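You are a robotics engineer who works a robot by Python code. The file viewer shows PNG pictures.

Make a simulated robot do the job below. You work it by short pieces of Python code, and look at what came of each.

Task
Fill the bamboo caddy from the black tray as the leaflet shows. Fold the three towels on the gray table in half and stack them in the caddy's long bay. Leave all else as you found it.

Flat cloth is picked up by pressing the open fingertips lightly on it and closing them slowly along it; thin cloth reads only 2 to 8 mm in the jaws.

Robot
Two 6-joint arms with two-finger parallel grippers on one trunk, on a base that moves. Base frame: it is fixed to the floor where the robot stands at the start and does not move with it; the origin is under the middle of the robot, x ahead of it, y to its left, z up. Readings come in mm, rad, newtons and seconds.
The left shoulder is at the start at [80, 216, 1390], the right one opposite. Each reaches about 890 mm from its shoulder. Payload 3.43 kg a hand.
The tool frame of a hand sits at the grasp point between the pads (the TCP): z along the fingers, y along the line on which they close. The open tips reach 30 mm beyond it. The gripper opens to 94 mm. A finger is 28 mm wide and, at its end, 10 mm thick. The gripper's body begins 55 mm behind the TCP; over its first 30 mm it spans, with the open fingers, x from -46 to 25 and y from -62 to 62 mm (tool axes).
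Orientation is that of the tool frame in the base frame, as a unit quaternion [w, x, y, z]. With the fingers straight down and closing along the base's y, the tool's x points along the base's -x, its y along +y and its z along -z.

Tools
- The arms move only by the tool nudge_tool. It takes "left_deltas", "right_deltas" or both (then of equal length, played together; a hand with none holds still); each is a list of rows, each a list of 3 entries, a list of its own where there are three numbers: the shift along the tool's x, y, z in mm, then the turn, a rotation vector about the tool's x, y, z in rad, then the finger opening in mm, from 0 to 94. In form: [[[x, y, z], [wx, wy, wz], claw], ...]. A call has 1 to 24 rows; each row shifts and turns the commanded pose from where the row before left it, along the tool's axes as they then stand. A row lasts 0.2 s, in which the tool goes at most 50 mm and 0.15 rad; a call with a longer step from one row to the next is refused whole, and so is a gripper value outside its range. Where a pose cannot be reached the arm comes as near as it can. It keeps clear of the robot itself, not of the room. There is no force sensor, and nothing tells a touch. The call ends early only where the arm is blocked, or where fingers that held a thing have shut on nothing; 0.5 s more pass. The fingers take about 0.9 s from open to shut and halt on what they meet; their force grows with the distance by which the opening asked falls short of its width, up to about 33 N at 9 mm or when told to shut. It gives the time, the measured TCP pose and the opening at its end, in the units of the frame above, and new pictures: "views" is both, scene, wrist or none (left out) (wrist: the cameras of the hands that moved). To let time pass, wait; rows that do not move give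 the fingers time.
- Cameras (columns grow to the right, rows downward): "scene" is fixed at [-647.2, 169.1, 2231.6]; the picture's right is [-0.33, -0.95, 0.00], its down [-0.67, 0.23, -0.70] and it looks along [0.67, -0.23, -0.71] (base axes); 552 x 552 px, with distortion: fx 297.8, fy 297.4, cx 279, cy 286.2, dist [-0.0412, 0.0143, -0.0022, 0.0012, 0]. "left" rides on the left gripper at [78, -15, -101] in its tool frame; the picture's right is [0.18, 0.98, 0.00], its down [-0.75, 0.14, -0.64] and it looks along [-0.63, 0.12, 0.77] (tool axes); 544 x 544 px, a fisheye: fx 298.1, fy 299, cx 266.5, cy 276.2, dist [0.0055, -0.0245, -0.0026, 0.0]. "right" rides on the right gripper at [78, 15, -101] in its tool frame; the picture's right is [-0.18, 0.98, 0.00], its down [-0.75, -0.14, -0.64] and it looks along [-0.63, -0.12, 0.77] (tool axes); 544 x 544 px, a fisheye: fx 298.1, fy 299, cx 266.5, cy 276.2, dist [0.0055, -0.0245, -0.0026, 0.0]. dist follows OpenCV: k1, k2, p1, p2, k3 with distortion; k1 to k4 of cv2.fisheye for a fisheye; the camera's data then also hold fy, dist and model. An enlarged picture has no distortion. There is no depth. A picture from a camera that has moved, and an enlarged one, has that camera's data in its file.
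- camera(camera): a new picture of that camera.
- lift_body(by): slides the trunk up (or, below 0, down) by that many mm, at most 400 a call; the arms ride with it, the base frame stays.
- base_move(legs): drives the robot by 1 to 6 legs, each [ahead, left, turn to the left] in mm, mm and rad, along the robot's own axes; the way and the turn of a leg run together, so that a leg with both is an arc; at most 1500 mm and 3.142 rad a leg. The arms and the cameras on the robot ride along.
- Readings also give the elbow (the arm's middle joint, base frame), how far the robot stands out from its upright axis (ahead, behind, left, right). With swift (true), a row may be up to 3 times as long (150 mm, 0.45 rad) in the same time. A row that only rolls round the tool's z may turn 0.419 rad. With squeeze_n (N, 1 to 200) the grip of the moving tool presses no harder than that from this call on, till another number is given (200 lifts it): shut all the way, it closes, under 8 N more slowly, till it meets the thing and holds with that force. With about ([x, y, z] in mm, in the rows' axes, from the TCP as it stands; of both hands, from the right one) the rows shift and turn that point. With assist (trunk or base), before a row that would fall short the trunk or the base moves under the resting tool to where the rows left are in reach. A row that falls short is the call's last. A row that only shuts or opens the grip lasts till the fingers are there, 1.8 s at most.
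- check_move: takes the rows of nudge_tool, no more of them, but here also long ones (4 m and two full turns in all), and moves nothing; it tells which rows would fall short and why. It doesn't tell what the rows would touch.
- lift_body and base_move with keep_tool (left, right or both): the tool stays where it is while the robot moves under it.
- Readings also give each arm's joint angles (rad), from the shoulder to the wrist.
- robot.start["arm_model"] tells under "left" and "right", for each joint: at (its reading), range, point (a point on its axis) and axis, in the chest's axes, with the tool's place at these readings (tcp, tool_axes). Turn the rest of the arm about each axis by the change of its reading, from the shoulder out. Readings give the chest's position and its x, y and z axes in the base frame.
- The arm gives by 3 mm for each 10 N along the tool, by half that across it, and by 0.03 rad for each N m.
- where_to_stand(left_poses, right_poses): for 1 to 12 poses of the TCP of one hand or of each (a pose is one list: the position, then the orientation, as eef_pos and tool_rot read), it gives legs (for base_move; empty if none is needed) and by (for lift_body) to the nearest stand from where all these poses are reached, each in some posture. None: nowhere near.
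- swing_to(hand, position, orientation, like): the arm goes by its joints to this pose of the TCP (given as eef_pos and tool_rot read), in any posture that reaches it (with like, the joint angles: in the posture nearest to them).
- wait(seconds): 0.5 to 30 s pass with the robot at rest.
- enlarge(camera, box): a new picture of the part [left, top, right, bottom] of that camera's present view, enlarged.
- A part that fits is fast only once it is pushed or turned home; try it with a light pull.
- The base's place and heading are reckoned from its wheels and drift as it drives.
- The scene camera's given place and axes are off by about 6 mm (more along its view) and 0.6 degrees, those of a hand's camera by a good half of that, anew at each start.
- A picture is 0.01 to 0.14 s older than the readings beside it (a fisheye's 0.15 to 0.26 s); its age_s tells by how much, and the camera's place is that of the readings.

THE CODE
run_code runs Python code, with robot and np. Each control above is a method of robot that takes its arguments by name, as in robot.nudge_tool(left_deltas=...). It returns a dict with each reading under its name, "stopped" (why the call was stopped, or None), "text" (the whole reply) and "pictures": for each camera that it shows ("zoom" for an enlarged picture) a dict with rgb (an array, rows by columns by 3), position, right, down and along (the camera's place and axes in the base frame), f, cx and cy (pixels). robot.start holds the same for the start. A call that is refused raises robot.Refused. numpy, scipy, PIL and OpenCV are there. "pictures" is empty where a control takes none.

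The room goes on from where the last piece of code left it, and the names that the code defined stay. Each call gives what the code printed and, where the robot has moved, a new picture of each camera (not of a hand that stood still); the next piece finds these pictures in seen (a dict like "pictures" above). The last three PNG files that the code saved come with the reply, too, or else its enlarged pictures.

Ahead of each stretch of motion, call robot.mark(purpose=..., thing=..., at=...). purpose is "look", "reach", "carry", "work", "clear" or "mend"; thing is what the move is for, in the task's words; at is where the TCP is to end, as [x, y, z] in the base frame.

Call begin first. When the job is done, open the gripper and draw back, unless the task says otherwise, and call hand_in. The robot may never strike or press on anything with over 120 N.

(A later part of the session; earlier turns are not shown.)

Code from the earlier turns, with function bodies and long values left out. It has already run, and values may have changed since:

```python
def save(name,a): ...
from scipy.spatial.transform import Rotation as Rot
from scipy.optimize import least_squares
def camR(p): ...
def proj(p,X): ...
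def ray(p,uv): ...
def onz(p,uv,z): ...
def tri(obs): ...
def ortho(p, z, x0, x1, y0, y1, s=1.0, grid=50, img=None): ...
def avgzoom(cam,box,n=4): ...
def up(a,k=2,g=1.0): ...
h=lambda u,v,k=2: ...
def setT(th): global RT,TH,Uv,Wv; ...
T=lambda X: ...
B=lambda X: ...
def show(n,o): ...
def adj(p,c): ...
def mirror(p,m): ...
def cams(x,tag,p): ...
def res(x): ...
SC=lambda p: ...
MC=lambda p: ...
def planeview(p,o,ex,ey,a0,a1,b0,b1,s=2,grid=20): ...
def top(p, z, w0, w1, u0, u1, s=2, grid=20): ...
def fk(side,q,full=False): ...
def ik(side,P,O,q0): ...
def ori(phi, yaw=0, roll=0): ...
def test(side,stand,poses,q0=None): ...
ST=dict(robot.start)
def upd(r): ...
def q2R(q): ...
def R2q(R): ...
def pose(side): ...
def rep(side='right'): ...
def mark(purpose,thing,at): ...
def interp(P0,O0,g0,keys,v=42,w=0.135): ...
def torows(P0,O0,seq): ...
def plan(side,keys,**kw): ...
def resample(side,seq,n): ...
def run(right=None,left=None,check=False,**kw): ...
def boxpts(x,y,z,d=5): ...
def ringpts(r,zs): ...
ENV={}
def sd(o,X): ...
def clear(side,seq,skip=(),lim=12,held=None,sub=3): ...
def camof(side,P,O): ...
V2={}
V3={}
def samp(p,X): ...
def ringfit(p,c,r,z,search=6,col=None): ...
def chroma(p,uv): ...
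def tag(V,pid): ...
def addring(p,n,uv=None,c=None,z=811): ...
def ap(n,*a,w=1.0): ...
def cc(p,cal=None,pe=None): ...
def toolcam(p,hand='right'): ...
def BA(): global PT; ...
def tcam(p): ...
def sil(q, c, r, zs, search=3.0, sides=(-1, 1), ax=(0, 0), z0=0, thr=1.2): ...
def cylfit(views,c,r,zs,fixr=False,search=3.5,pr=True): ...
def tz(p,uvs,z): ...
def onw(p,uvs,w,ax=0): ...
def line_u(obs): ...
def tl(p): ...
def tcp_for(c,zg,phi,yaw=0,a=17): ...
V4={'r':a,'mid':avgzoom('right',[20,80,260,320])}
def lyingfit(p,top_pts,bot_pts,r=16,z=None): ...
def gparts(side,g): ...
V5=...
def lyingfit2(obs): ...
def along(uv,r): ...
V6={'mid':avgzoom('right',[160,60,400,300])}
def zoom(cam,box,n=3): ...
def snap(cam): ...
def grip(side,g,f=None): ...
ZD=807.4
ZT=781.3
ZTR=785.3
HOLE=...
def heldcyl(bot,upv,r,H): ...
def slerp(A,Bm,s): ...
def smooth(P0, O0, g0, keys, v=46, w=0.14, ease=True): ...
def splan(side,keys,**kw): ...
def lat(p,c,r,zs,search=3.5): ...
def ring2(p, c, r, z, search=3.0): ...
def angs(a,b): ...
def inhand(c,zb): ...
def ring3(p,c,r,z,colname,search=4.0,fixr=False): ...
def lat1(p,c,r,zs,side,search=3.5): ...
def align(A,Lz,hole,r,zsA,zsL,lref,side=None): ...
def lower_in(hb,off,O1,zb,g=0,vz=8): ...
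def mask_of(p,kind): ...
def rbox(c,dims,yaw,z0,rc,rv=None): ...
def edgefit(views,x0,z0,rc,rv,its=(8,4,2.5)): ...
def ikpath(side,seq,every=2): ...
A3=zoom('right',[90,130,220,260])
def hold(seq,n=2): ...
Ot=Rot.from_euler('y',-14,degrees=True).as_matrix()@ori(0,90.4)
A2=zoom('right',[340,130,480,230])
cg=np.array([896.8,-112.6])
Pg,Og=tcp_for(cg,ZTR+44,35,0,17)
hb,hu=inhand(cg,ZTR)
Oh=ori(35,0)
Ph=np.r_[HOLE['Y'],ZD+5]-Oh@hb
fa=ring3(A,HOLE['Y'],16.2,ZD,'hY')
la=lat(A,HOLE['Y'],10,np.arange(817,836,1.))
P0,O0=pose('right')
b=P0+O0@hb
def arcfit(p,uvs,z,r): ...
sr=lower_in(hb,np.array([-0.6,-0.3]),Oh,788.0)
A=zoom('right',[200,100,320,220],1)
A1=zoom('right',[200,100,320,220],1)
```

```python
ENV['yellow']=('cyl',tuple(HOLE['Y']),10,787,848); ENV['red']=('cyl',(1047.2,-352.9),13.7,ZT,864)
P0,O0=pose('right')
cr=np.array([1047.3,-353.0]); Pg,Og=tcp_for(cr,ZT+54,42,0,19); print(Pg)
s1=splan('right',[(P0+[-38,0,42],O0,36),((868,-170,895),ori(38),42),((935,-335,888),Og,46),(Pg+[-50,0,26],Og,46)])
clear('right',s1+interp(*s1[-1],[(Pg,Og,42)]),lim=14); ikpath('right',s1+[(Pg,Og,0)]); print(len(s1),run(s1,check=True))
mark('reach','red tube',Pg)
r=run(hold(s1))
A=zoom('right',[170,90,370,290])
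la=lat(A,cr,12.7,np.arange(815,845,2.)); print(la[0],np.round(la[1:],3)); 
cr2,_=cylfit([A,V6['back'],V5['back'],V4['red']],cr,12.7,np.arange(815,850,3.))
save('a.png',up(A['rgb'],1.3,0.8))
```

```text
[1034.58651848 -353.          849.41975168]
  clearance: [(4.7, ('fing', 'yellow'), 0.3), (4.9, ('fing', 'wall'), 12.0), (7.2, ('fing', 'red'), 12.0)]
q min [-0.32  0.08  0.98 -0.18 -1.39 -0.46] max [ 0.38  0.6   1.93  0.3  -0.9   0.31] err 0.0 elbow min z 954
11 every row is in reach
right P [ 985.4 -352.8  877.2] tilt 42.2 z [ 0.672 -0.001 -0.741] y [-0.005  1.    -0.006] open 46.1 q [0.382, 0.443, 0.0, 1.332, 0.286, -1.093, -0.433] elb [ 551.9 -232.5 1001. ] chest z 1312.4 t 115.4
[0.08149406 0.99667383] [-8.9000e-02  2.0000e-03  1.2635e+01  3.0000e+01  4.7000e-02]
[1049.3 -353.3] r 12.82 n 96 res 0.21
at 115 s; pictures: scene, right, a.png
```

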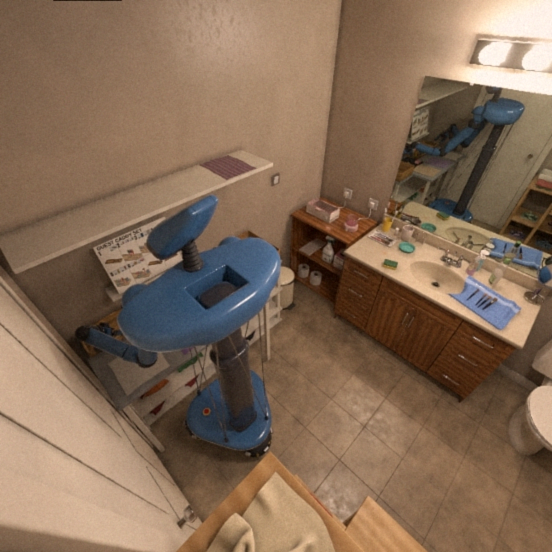

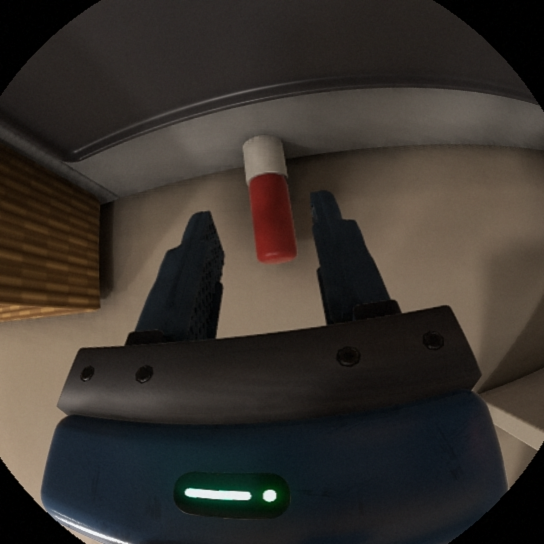

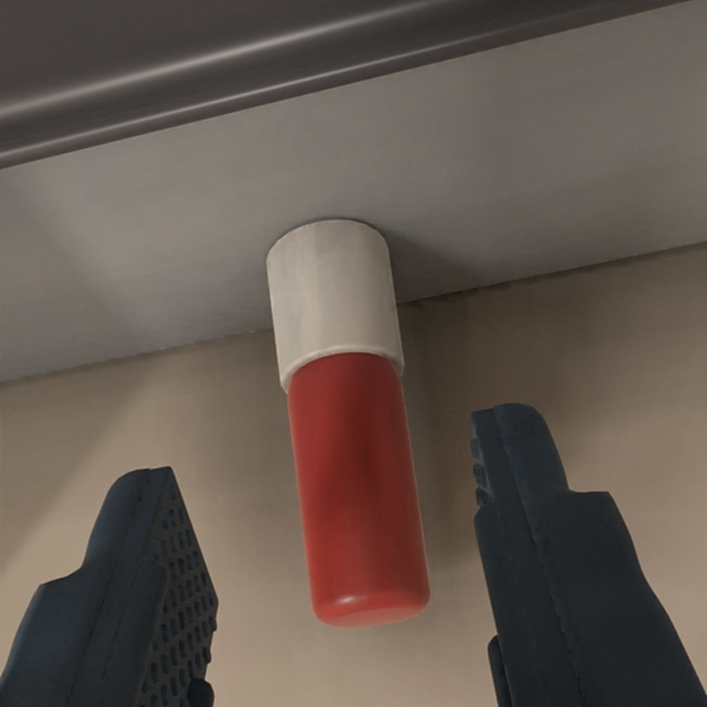

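```python
cg=np.array([1048.3,-353.1]); Pg,Og=tcp_for(cg,ZT+54,42,0,19.5)
r=run(plan('right',[(Pg+[-14,0,6],Og,40,30),(Pg,Og,40,10)]))
grip('right',0,14)
hb,hu=inhand(cg,ZT)
assert 21<ST['right_opening']<29
ENV.pop('red')
P0,O0=pose('right')
HOLE['R']=np.array([903.0,11.1])
Oh=ori(42,0); Ph=np.r_[HOLE['R'],ZD+5]-Oh@hb; print(Ph)
sr=splan('right',[(P0+[-12,0,40],O0,0),((905,-300,915),O0,0),((875,-130,930),O0,0),((880,0,932),O0,0),(Ph+[0,0,14],Oh,0),(Ph,Oh,0)],v=44)
clear('right',sr,lim=16,held=(25,heldcyl(hb,hu,13.7,82))); print(len(sr),run(sr,check=True))
mark('carry','red tube',Ph)
r=run(hold(sr))
A=zoom('right',[190,80,320,210])
fa=ring3(A,HOLE['R'],20.1,ZD,'hR'); la=lat(A,HOLE['R'],13.7,np.arange(816,836,1.)); print(fa,la)
save('a.png',up(A['rgb'],2,0.8))
```

```text
right P [1035.7 -352.6  849.3] tilt 41.8 z [ 0.667 -0.005 -0.745] y [ 0.007  1.    -0.   ] open 39.0 q [0.347, 0.607, 0.0, 0.976, 0.291, -0.904, -0.445] elb [ 600.3 -242.7 1036. ] chest z 1312.4 t 116.7
opening 26.6 t 117.9
in hand [35.7 -0.5 59.9]
[889.44691014  11.1        880.83618845]
  clearance: [(4.6, ('held', 'deck.f'), 13.0), (7.6, ('held', 'yellow'), 10.7), (10.8, ('fing', 'wall'), 0.0), (14.4, ('held', 'wall'), 0.0), (15.6, ('fing', 'yellow'), 13.0)]
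14 every row is in reach
right P [888.2  10.3 880. ] tilt 42.0 z [ 0.67   0.006 -0.743] y [-0.006  1.     0.003] open 26.5 q [-0.431, 0.171, 0.0, 1.738, -0.293, -1.234, 0.422] elb [ 467.2 -121.1  962. ] chest z 1312.4 t 121.2
(array([903.43828931,  11.91136269]), np.float64(20.155427890289193), 64, np.float64(0.022593404604272393)) (array([0.09934286, 0.99505326]), np.float64(-1.025279286329552), np.float64(-0.003309653835757342), np.float64(14.068696043460973), 40, np.float64(0.010818067191845379))
at 121 s; pictures: scene, right, a.png
```

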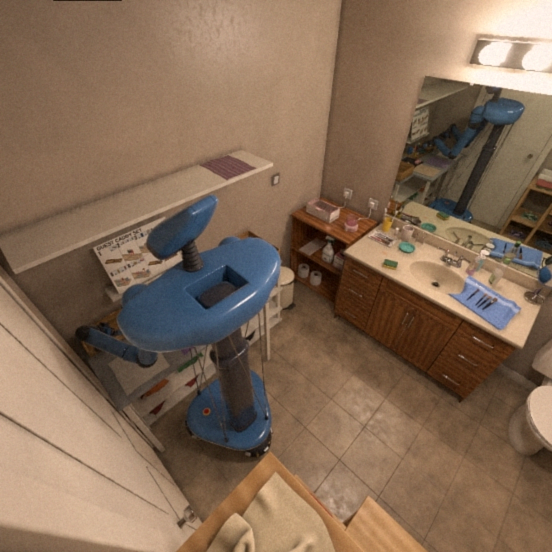

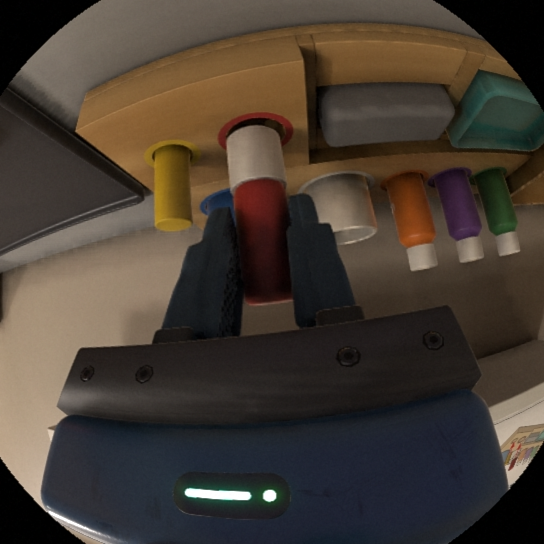

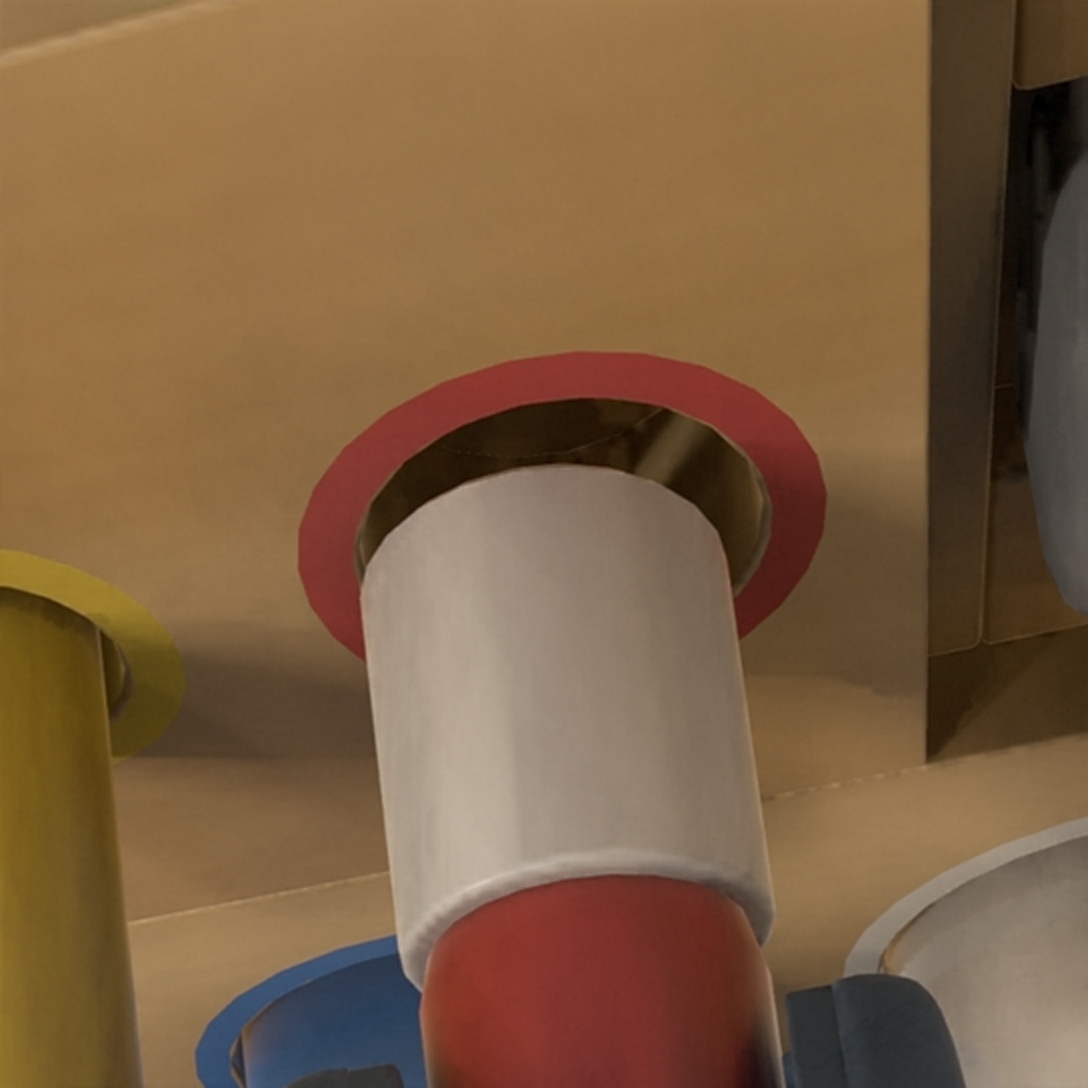

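```python
P0,O0=pose('right'); b=P0+O0@hb; print(b)
c1,e=arcfit(A,[(369,562),(398,525),(440,496),(495,474),(555,464),(610,468),(660,483),(700,510),(720,538)],b[2],14.0); print(c1,e)
off=c1-fa[0]; print(off)
sr=lower_in(hb,np.clip(off,-3,3)*0.85,Oh,788.0)
r=run(hold(sr,1))
A=zoom('right',[190,100,320,230],1)
save('a.png',A['rgb'])
# lid
def lidviews(): 
    return [top(cc(v),797,825,915,-350,-255,5,10) for v in (A3,V6['lid'])]
save('b.png',np.hstack([planeview(cc(V3['low']),B([868.5,-302.7,0]),-Uv,[0,0,1],-45,45,770,830,7,5),planeview(cc(V2['tray']),B([868.5,-302.7,0]),B([-0.68,-0.73,0]),[0,0,1],-45,45,770,830,7,5)]))
```

```text
[901.80477576  10.55605685 811.57512984]
[902.12  10.18] [-0.08 -0.03 -0.06  0.04  0.12  0.04 -0.04 -0.06 -0.08]
[-1.31828931 -1.73136269]
right P [889.   11.8 857.1] tilt 42.5 z [ 0.676 -0.005 -0.737] y [ 0.003  1.    -0.005] open 26.4 q [-0.44, 0.164, 0.0, 1.672, -0.321, -1.166, 0.463] elb [ 464.1 -120.6  961. ] chest z 1312.4 t 122.5
at 123 s; pictures: scene, right, a.png, b.png
```

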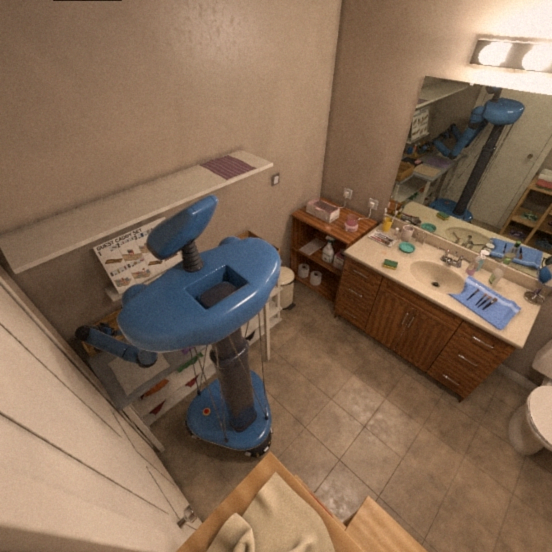

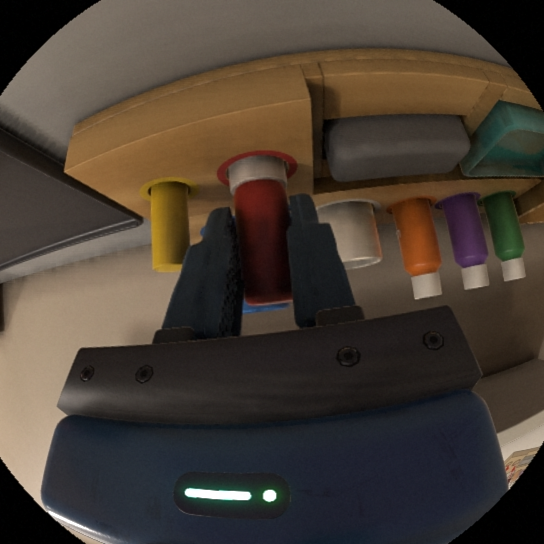

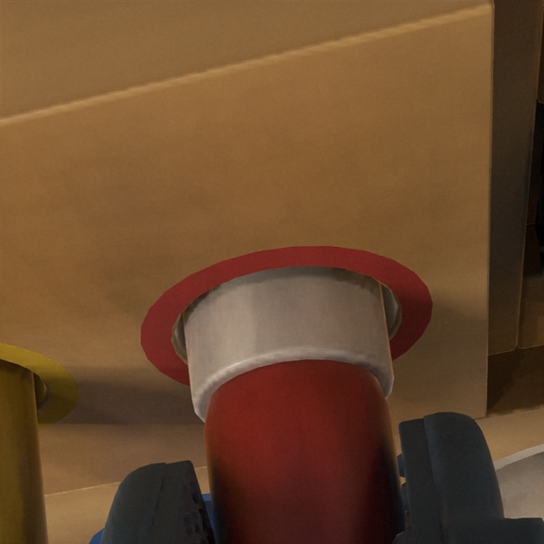

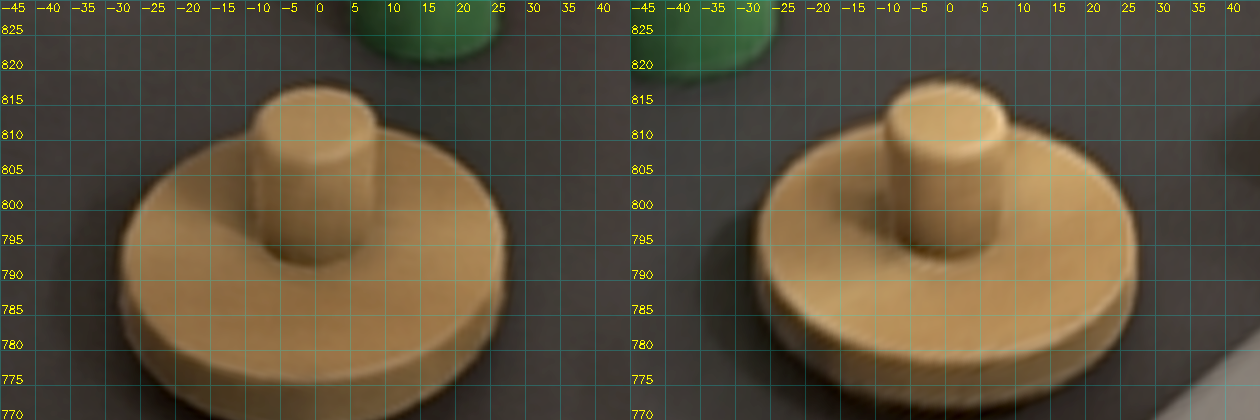

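```python
mark('clear','red tube',[840,11,890])
grip('right',38)
ENV['red']=('cyl',tuple(HOLE['R']),14,787,870); ENV['lid']=('cyl',(868.4,-302.8),27.3,ZTR,797);ENV['knob']=('cyl',(868.4,-302.8),8.5,ZTR,813)
P0,O0=pose('right')
Og=ori(58); Pg=np.array([868.4+2.5,-302.8,798.7])-Og@np.array([14,0,30.]); print(Pg)
s1=splan('right',[(P0+[-52,0,36],O0,40),((812,-140,885),ori(50),38),((812,-285,868),Og,34),(Pg+[-24,0,18],Og,34)])
clear('right',s1+interp(*s1[-1],[(Pg,Og,30)]),lim=14); ikpath('right',s1+[(Pg,Og,0)]); print(len(s1),run(s1,check=True))
mark('reach','jar lid',Pg)
r=run(hold(s1))
A=zoom('right',[170,90,350,270])
la=lat(A,(868.4,-302.8),8.5,np.arange(801,811,1.)); print(la[0],np.round(la[1:],3))
save('a.png',up(A['rgb'],1.5,0.8));save('b.png',planeview(cc(A),B([868.4,-302.8,0]),-Uv,[0,0,1],-45,45,770,830,9,5))
```

```text
opening 38.4 t 123.1
[ 852.87742681 -302.8         826.47025127]
  clearance: [(1.7, ('fing', 'lid'), 10.0), (3.2, ('cam', 'tan'), 10.0), (5.0, ('fing', 'red'), 0.0), (6.5, ('fing', 'knob'), 10.0), (11.0, ('fing', 'yellow'), 0.0), (13.2, ('fing', 'tray'), 10.0)]
q min [-0.46 -0.22  1.71 -0.32 -1.22 -0.66] max [ 0.46  0.13  2.09  0.55 -0.76  0.46] err 0.0 elbow min z 948
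10 every row is in reach
right P [ 829.4 -303.2  845.9] tilt 58.2 z [ 0.85  -0.003 -0.527] y [-0.003  1.    -0.01 ] open 34.4 q [0.468, -0.124, 0.0, 1.829, 0.552, -0.822, -0.667] elb [ 370.5 -157.4  948. ] chest z 1312.4 t 125.8
[0.08799743 0.9961207 ] [-0.105  0.029  8.392 20.     0.143]
at 126 s; pictures: scene, right, a.png, b.png
```

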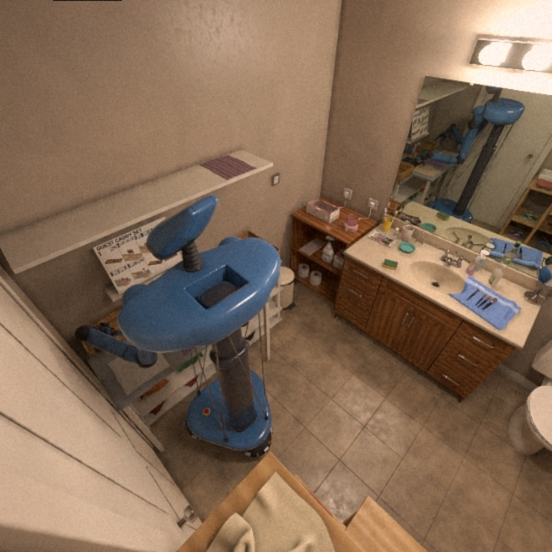

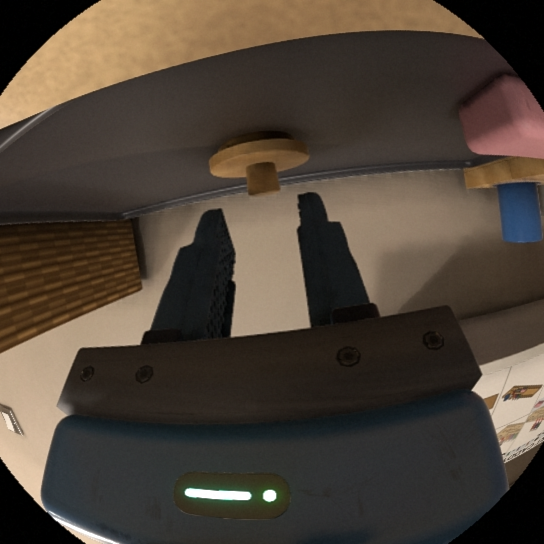

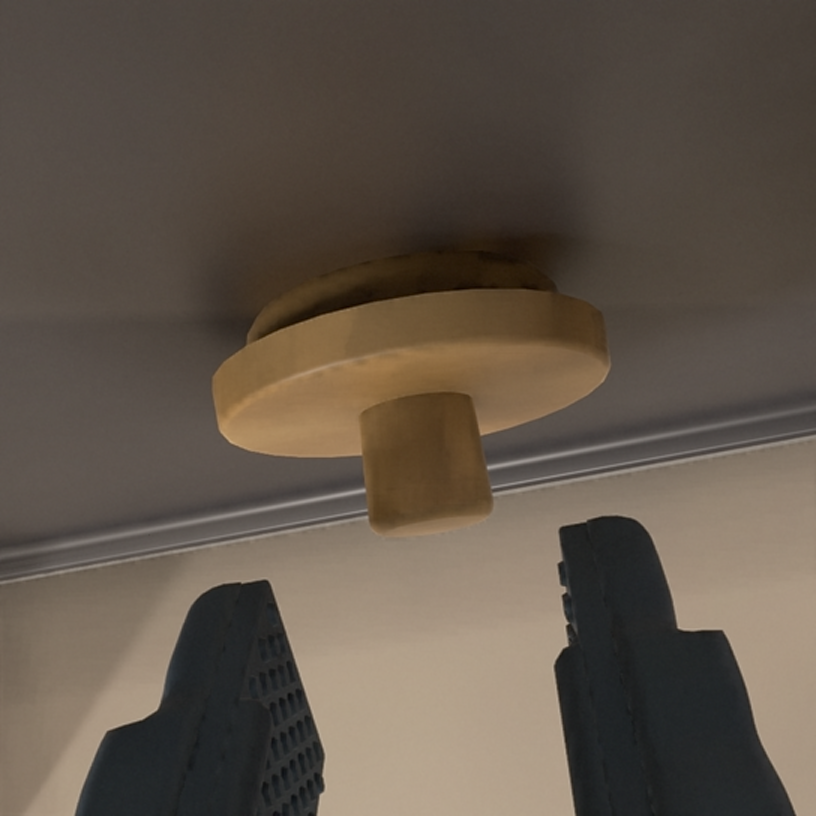

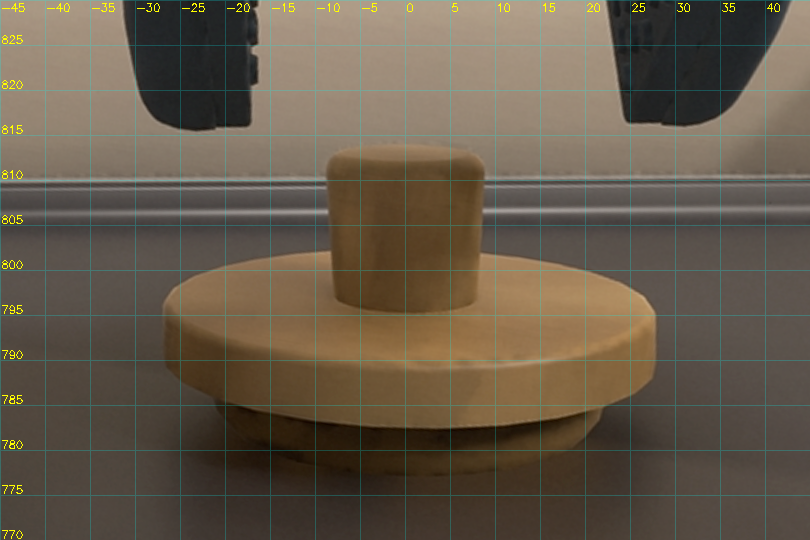

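```python
cg=np.array([868.4,-302.8]); Pg=np.array([cg[0]+3.0,cg[1],798.5])-Og@np.array([14,0,30.])
r=run(hold(plan('right',[(Pg+[-6,0,4],Og,30,14),(Pg,Og,30,8)]),1))
grip('right',0,18)
hb,hu=inhand(cg,785.0)
assert 12<ST['right_opening']<20
A0=zoom('right',[190,140,330,280])
ENV.pop('lid');ENV.pop('knob')
P0,O0=pose('right')
Oh=ori(58,0); Ph=np.r_[HOLE['W'],850.5]-Oh@hb; print(Ph)
hp=heldcyl(hb,hu,27.3,12)
sr=splan('right',[(P0+[0,0,50],O0,0),((845,-160,925),O0,0),((860,0,930),O0,0),((915,60,912),Oh,0),(Ph+[-30,0,3],Oh,0),(Ph,Oh,0)],v=44)
clear('right',sr,lim=16,held=(16,hp)); ikpath('right',sr); print(len(sr),run(sr,check=True))
```

```text
right P [ 853.7 -302.2  826.6] tilt 57.8 z [ 0.846 -0.    -0.533] y [-0.001  1.    -0.002] open 30.4 q [0.433, -0.063, 0.0, 1.71, 0.546, -0.763, -0.661] elb [ 390.4 -167.   949. ] chest z 1312.4 t 127.0
opening 16.3 t 128.2
in hand [27.6 -0.6 34.2]
[979.61058711  61.8738003  892.04538   ]
  clearance: [(3.6, ('held', 'jar'), 12.0), (4.6, ('held', 'red'), 9.0), (10.1, ('body', 'ledge'), 12.0)]
q min [-0.52 -0.14  1.36 -0.55 -1.04 -0.62] max [ 0.44  0.36  2.09  0.53 -0.82  0.65] err 0.0 elbow min z 948
13 every row is in reach
at 128 s; pictures: scene, right, 449_zoom.png, 450_zoom.png, 451_zoom.png
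```

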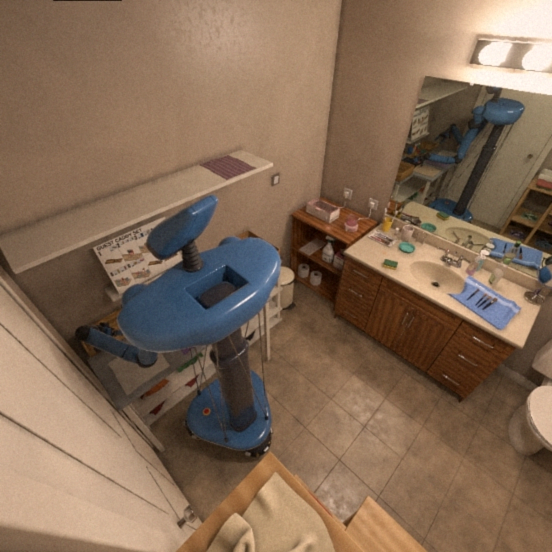

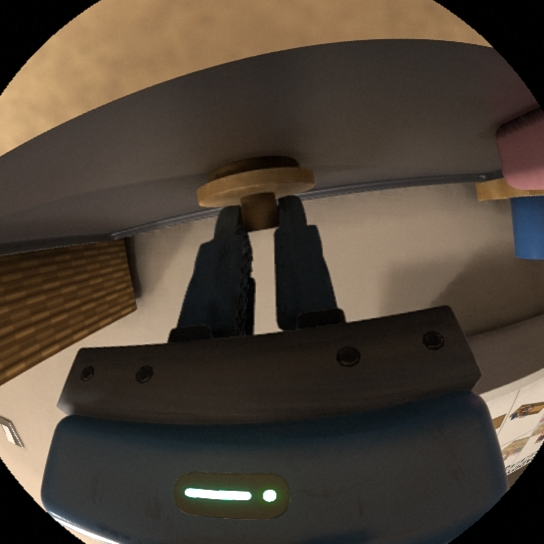

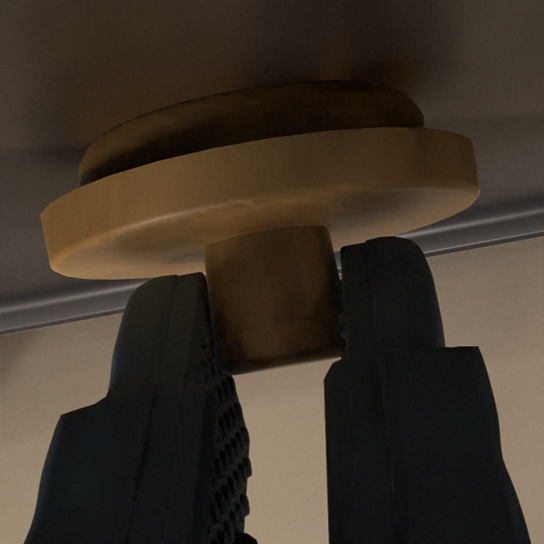

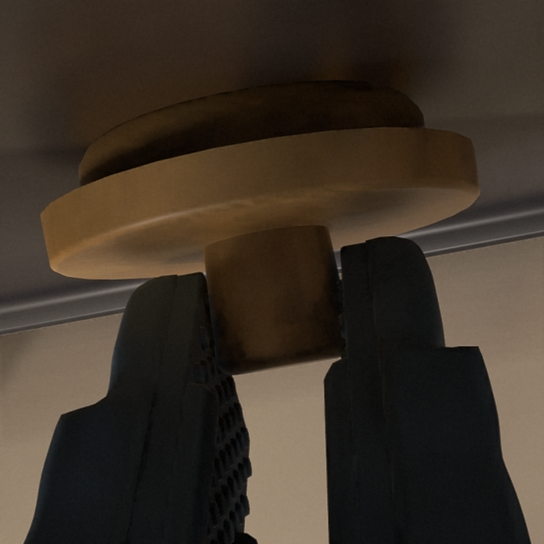

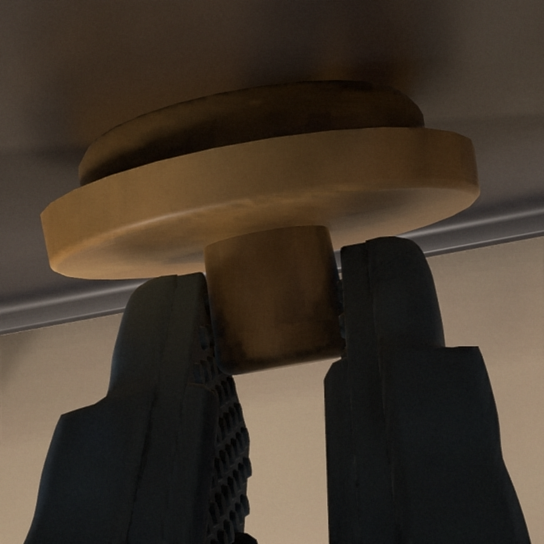

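```python
sr=splan('right',[(P0+[0,0,50],O0,0),((840,-160,930),O0,0),((845,0,938),O0,0),((885,66,925),Oh,0),(Ph+[-36,0,6],Oh,0),(Ph,Oh,0)],v=44)
clear('right',sr,lim=16,held=(16,hp))
mark('carry','jar lid',Ph)
r=run(hold(sr))
A=zoom('right',[180,110,330,260]);Lz=zoom('left',[200,205,290,295])
save('a.png',planeview(cc(A),B([994,62,0]),-Uv,[0,0,1],-45,45,810,885,9,5))
q=tcam(Lz); d=np.r_[np.array([994,62])-q['position'][:2],0]; d/=np.linalg.norm(d); n=np.array([-d[1],d[0],0]); print(n)
save('b.png',planeview(cc(Lz),B([994,62,0]),B(n),[0,0,1],-45,45,810,885,9,5))
print(lat(A,HOLE['W'],26,np.arange(815,838,1.)),lat(A,HOLE['W'],27.3,np.arange(857,861,0.5)))
```

```text
clearance: [(3.6, ('held', 'jar'), 13.0), (10.1, ('body', 'ledge'), 13.0), (10.9, ('held', 'red'), 9.7)]
right P [980.8  61.6 891.7] tilt 57.5 z [ 0.843 -0.004 -0.537] y [0.005 1.    0.   ] open 16.3 q [-0.483, 0.37, 0.0, 1.361, -0.543, -0.86, 0.649] elb [523.7 -85.2 988. ] chest z 1312.4 t 131.6
[0.85146368 0.52441357 0.        ]
(array([0.11131847, 0.99378478]), np.float64(-0.5751262975924226), np.float64(0.0005074724665409795), np.float64(25.714055022171284), 35, np.float64(0.024356106558894204)) (array([0.11131847, 0.99378478]), np.float64(-1.0540240702744883), np.float64(0.02787649493917856), np.float64(26.340283930464437), 16, np.float64(0.016233222680945108))
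at 132 s; pictures: scene, right, a.png, b.png
```

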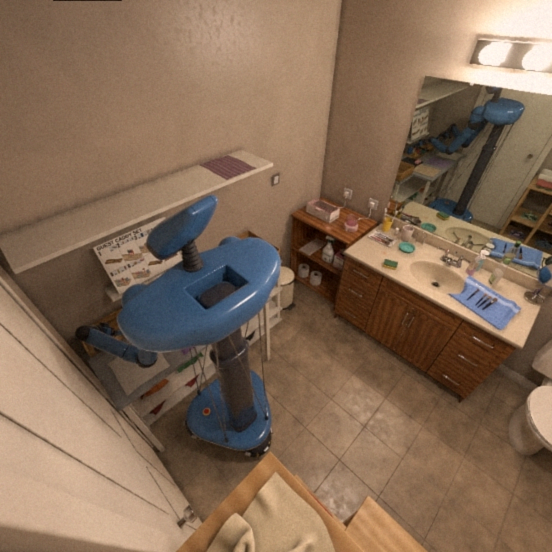

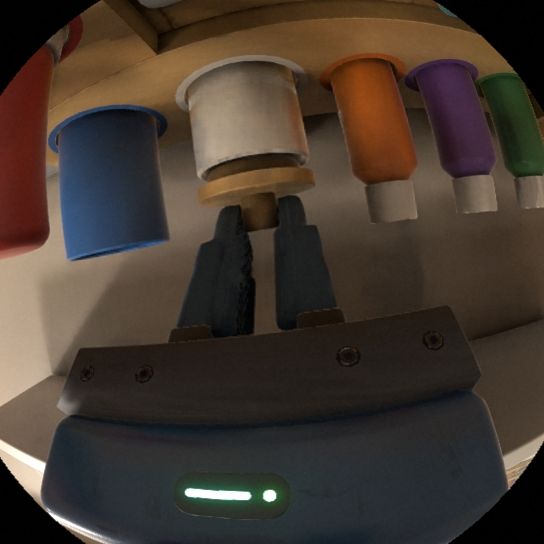

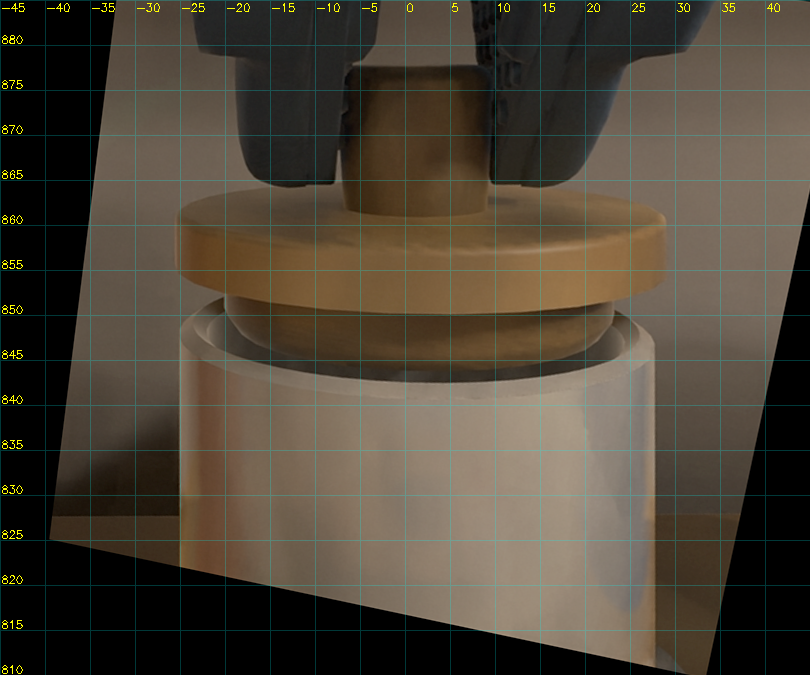

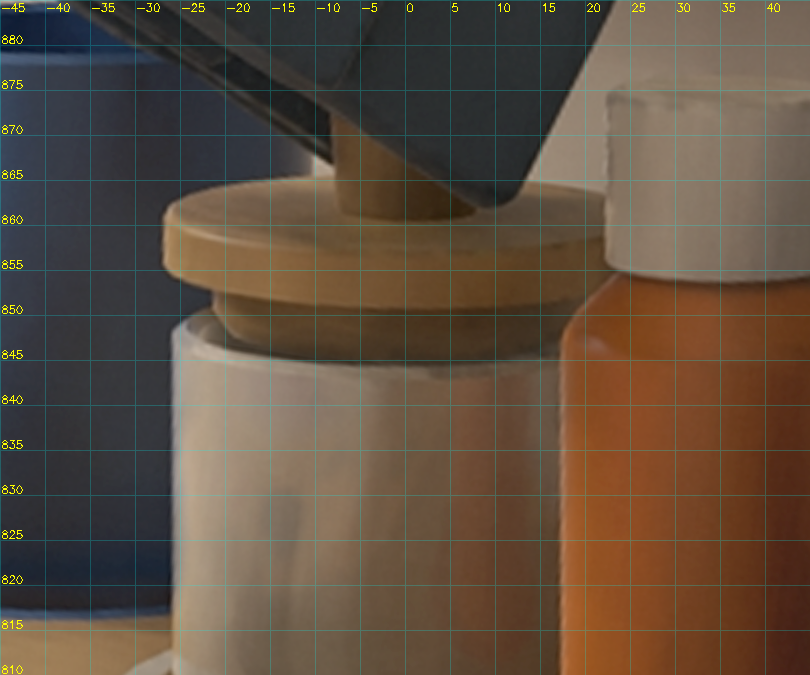

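```python
P0,O0=pose('right')
r=run(hold(plan('right',[(P0+[-0.5,0.3,-7.8],Oh,0,3)]),2))
A=zoom('right',[180,110,330,260]);Lz=zoom('left',[200,205,290,295])
save('a.png',np.hstack([planeview(cc(A),B([994,62,0]),-Uv,[0,0,1],-45,45,810,885,7,5),planeview(cc(Lz),B([994,62,0]),B(n),[0,0,1],-45,45,810,885,7,5)]))
```

```text
right P [980.7  62.2 883.6] tilt 58.3 z [ 0.85   0.004 -0.526] y [-0.004  1.     0.001] open 16.3 q [-0.482, 0.363, 0.0, 1.339, -0.559, -0.82, 0.667] elb [522.3 -85.6 987. ] chest z 1312.4 t 132.6
at 133 s; pictures: scene, right, a.png
```

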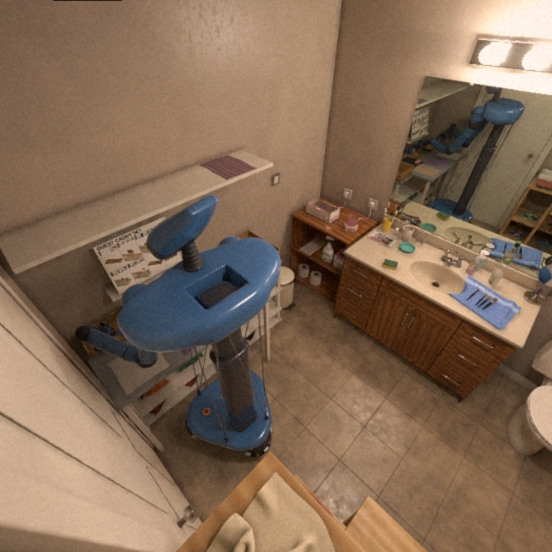

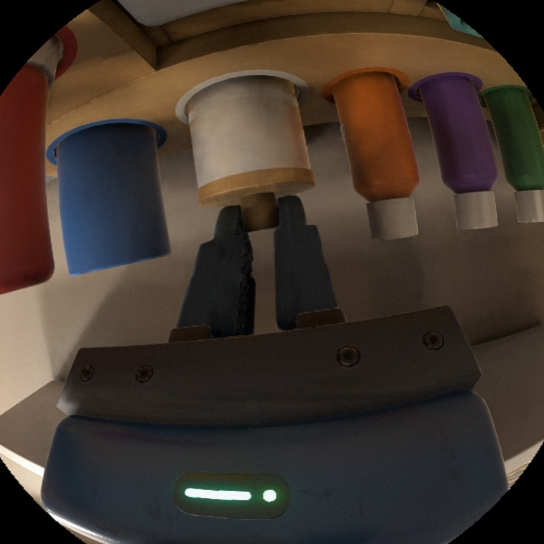

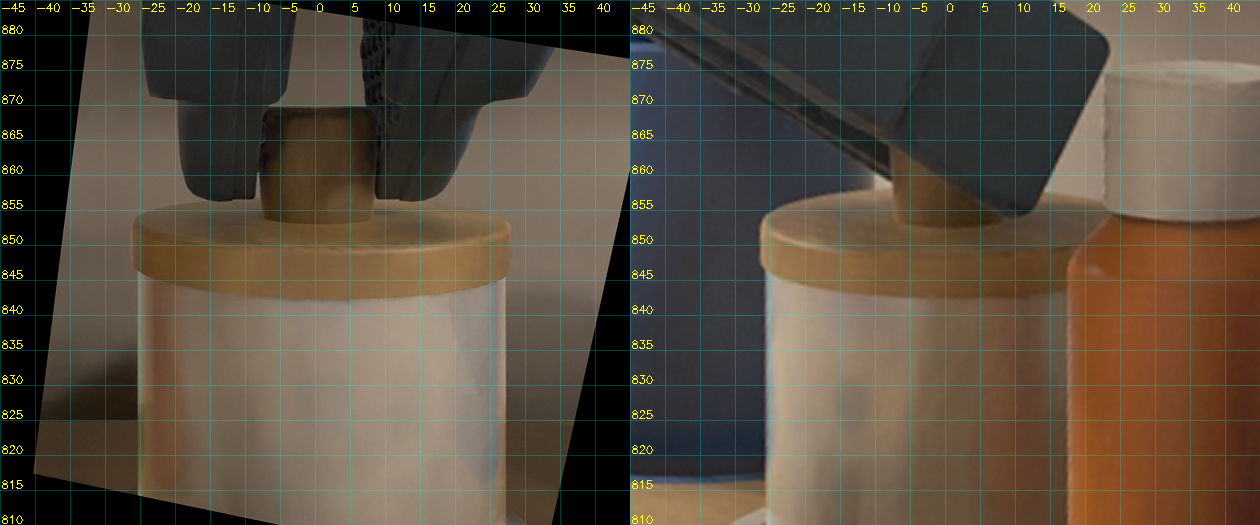

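```python
mark('clear','jar lid',[915,64,915])
grip('right',30)
ENV['lid']=('cyl',tuple(HOLE['W']),27.3,847,854.5);ENV['knob']=('cyl',tuple(HOLE['W']),8.5,847,870.5)
P0,O0=pose('right')
Og=ori(0,91.6); Pg=np.array([805.7,-170.5,ZTR+11.5+30])
Ol=Rot.from_euler('y',-4,degrees=True).as_matrix()@Og
s1=plan('right',[(P0+[-14,0,7],O0,30,16)])
s1+=smooth(*s1[-1],[(P0+[-75,2,36],O0,34),((835,20,915),slerp(O0,Og,0.35),50),((808,-130,875),slerp(O0,Og,0.85),64),(Pg+[0,0,22],Ol,66)])
clear('right',s1+interp(*s1[-1],[(Pg,Og,62)]),lim=14); ikpath('right',s1+[(Pg,Og,0)]); print(len(s1),run(s1,check=True))
```

```text
opening 30.2 t 133.4
  clearance: [(4.7, ('fing', 'tray.f'), 17.0), (5.3, ('fing', 'soap'), 17.0), (6.7, ('fing', 'knob'), 0.0), (7.6, ('fing', 'lid'), 0.0), (8.8, ('fing', 'tan'), 17.0), (11.3, ('fing', 'tray'), 17.0)]
q min [-0.56  0.08  1.42 -0.55 -1.91 -1.62] max [ 0.02  0.32  2.    0.15 -0.86  0.65] err 0.0 elbow min z 954
17 every row is in reach
at 133 s; pictures: scene, right
```

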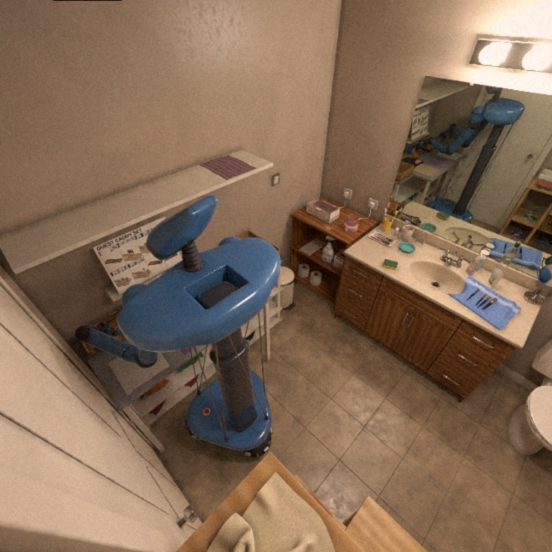

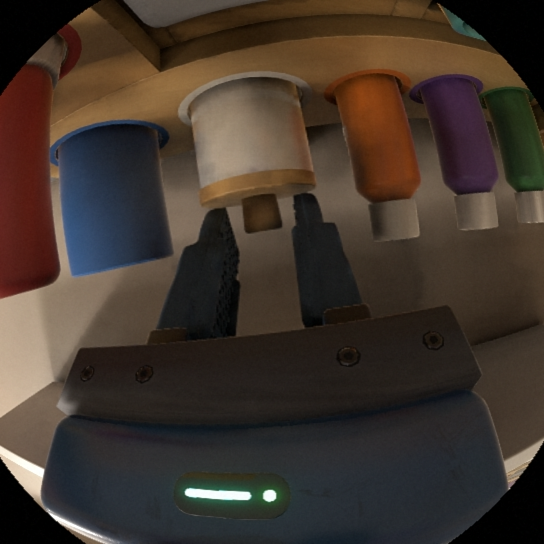

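```python
mark('reach','soap',Pg)
r=run(hold(s1))
A=zoom('right',[140,70,380,310])
VT=zoom('right',[330,0,544,340])
save('a.png',top(cc(A),805,755,855,-230,-110,6,10))
```

```text
right P [ 805.6 -169.6  849.3] tilt 3.9 z [ 0.068 -0.002 -0.998] y [-0.997 -0.025 -0.068] open 66.3 q [0.017, 0.197, 0.0, 1.775, 0.0, -1.904, -1.614] elb [ 484.6 -162.9  964. ] chest z 1312.4 t 137.3
at 137 s; pictures: scene, right, a.png
```

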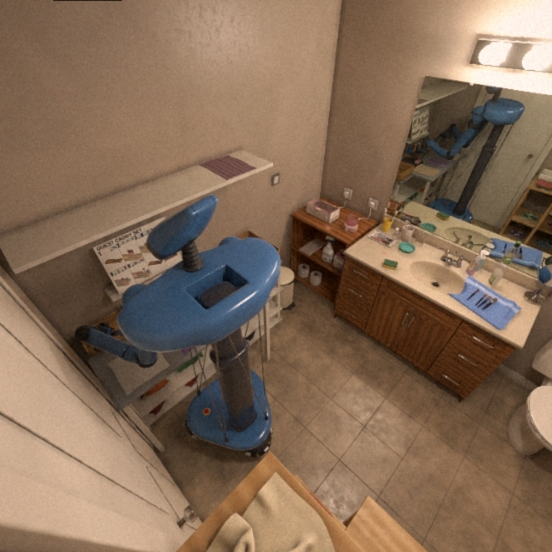

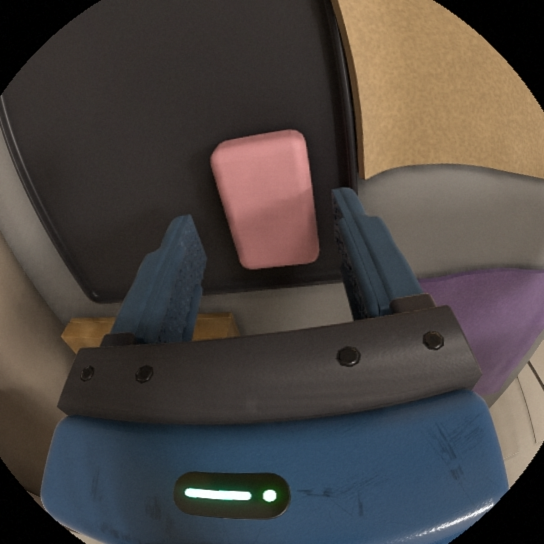

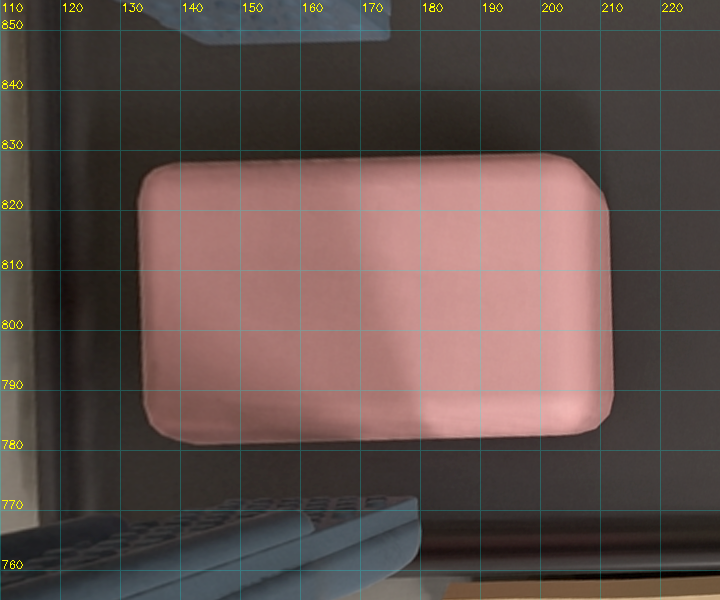

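```python
Og=ori(0,91.5); Pg=np.array([805.5,-171.3,ZTR+11.5+30])
r=run(plan('right',[(Pg,Og,60,10)]))
grip('right',0,14)
hb,hu=inhand((805.5,-171.3),ZTR)
assert 43<ST['right_opening']<52
ENV.pop('soap')
P0,O0=pose('right')
Oh=Rot.from_euler('y',-2,degrees=True).as_matrix()@ori(0,90.4)
Ph=np.r_[901.8,186.7,810]-Oh@hb; print(Ph)
hp=boxpts((-38,38),(-24,24),(hb[2]-23,hb[2]))
sr=splan('right',[(P0+[0,0,32],slerp(O0,Ot,0.6),0),((812,-40,865),slerp(O0,Ot,0.7),0),((830,110,868),slerp(O0,Ot,0.5),0),(Ph+[-14,-8,12],Oh,0),(Ph,Oh,0)])
clear('right',sr,lim=16,held=(48,hp)); ikpath('right',sr+[(Ph-[0,0,15],Oh,0)]); txt=run(sr,check=True); print(len(sr),txt)
assert 'every row' in txt
mark('carry','soap',Ph)
r=run(hold(sr))
A=zoom('right',[130,70,370,310])
save('a.png',np.hstack([top(cc(A),806.5,850,955,115,250,5,10),top(cc(A),830,850,955,115,250,5,10)]))
```

```text
right P [ 805.6 -170.9  827.5] tilt 0.4 z [ 0.007 -0.    -1.   ] y [-1.    -0.025 -0.007] open 59.3 q [0.019, 0.216, 0.0, 1.679, 0.002, -1.888, -1.618] elb [ 491.  -163.8  966. ] chest z 1312.4 t 138.5
opening 47.6 t 139.7
in hand [-0.2  0.2 41.9]
[900.33892914 186.52823549 851.87395566]
  clearance: [(2.7, ('held', 'dish'), 10.0), (8.6, ('wrist', 'ledge'), 10.0), (8.7, ('held', 'gbox'), 8.0), (12.7, ('held', 'deck.r'), 10.0), (13.3, ('held', 'tray'), 0.0), (13.7, ('body', 'ledge'), 8.3), (14.2, ('fing', 'dish'), 10.0)]
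q min [-0.6   0.18  0.48 -0.07 -1.88 -1.61] max [ 0.02  0.94  1.83  0.   -1.39 -0.98] err 0.0 elbow min z 963
11 every row is in reach
right P [899.2 187.6 851.4] tilt 1.9 z [ 0.033  0.004 -0.999] y [-0.999 -0.011 -0.033] open 47.6 q [-0.599, 0.902, 0.0, 0.597, -0.016, -1.468, -0.984] elb [ 631.8   11.2 1117. ] chest z 1312.4 t 142.4
at 142 s; pictures: scene, right, a.png
```

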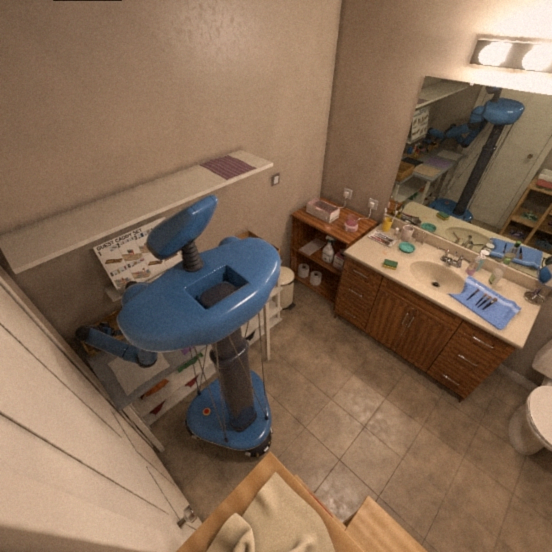

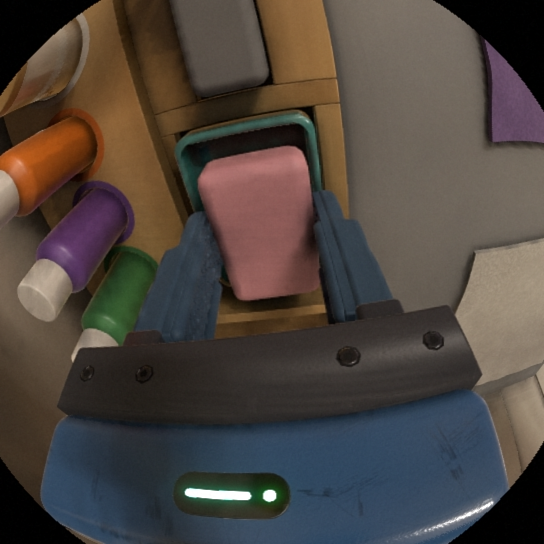

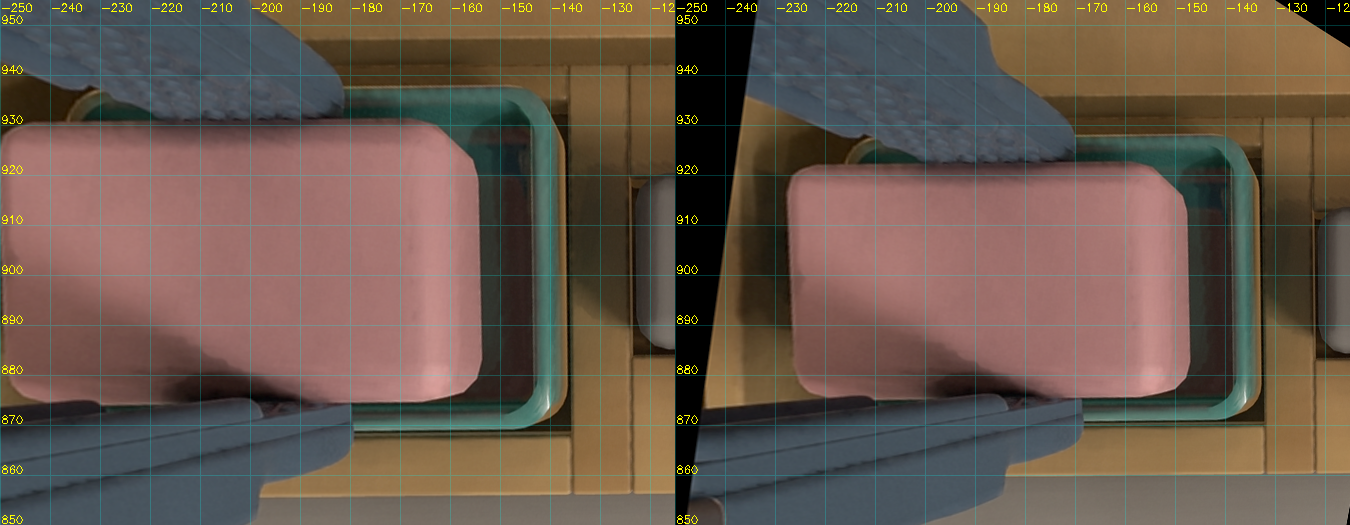

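```python
P0,O0=pose('right')
sr=plan('right',[(P0+[3.4,-1.8,-3],Oh,0),(np.array([P0[0]+3.4,P0[1]-1.8,838.3]),Oh,0,6)])
print(run(sr,check=True))
r=run(sr)
mark('clear','soap',[880,186,875])
grip('right',58)
A=zoom('right',[130,70,370,310],1);Lz=zoom('left',[160,140,300,280],1)
save('a.png',np.hstack([up(A['rgb'],1.2,0.8),up(Lz['rgb'],1.2,0.7)]))
```

```text
every row is in reach
right P [903.2 185.6 841.5] tilt 2.2 z [ 0.038  0.    -0.999] y [-0.999 -0.004 -0.038] open 47.6 q [-0.593, 0.942, 0.0, 0.482, -0.021, -1.395, -0.983] elb [ 639.    14.4 1130. ] chest z 1312.5 t 143.3
opening 57.4 t 144.1
at 144 s; pictures: scene, right, a.png
```

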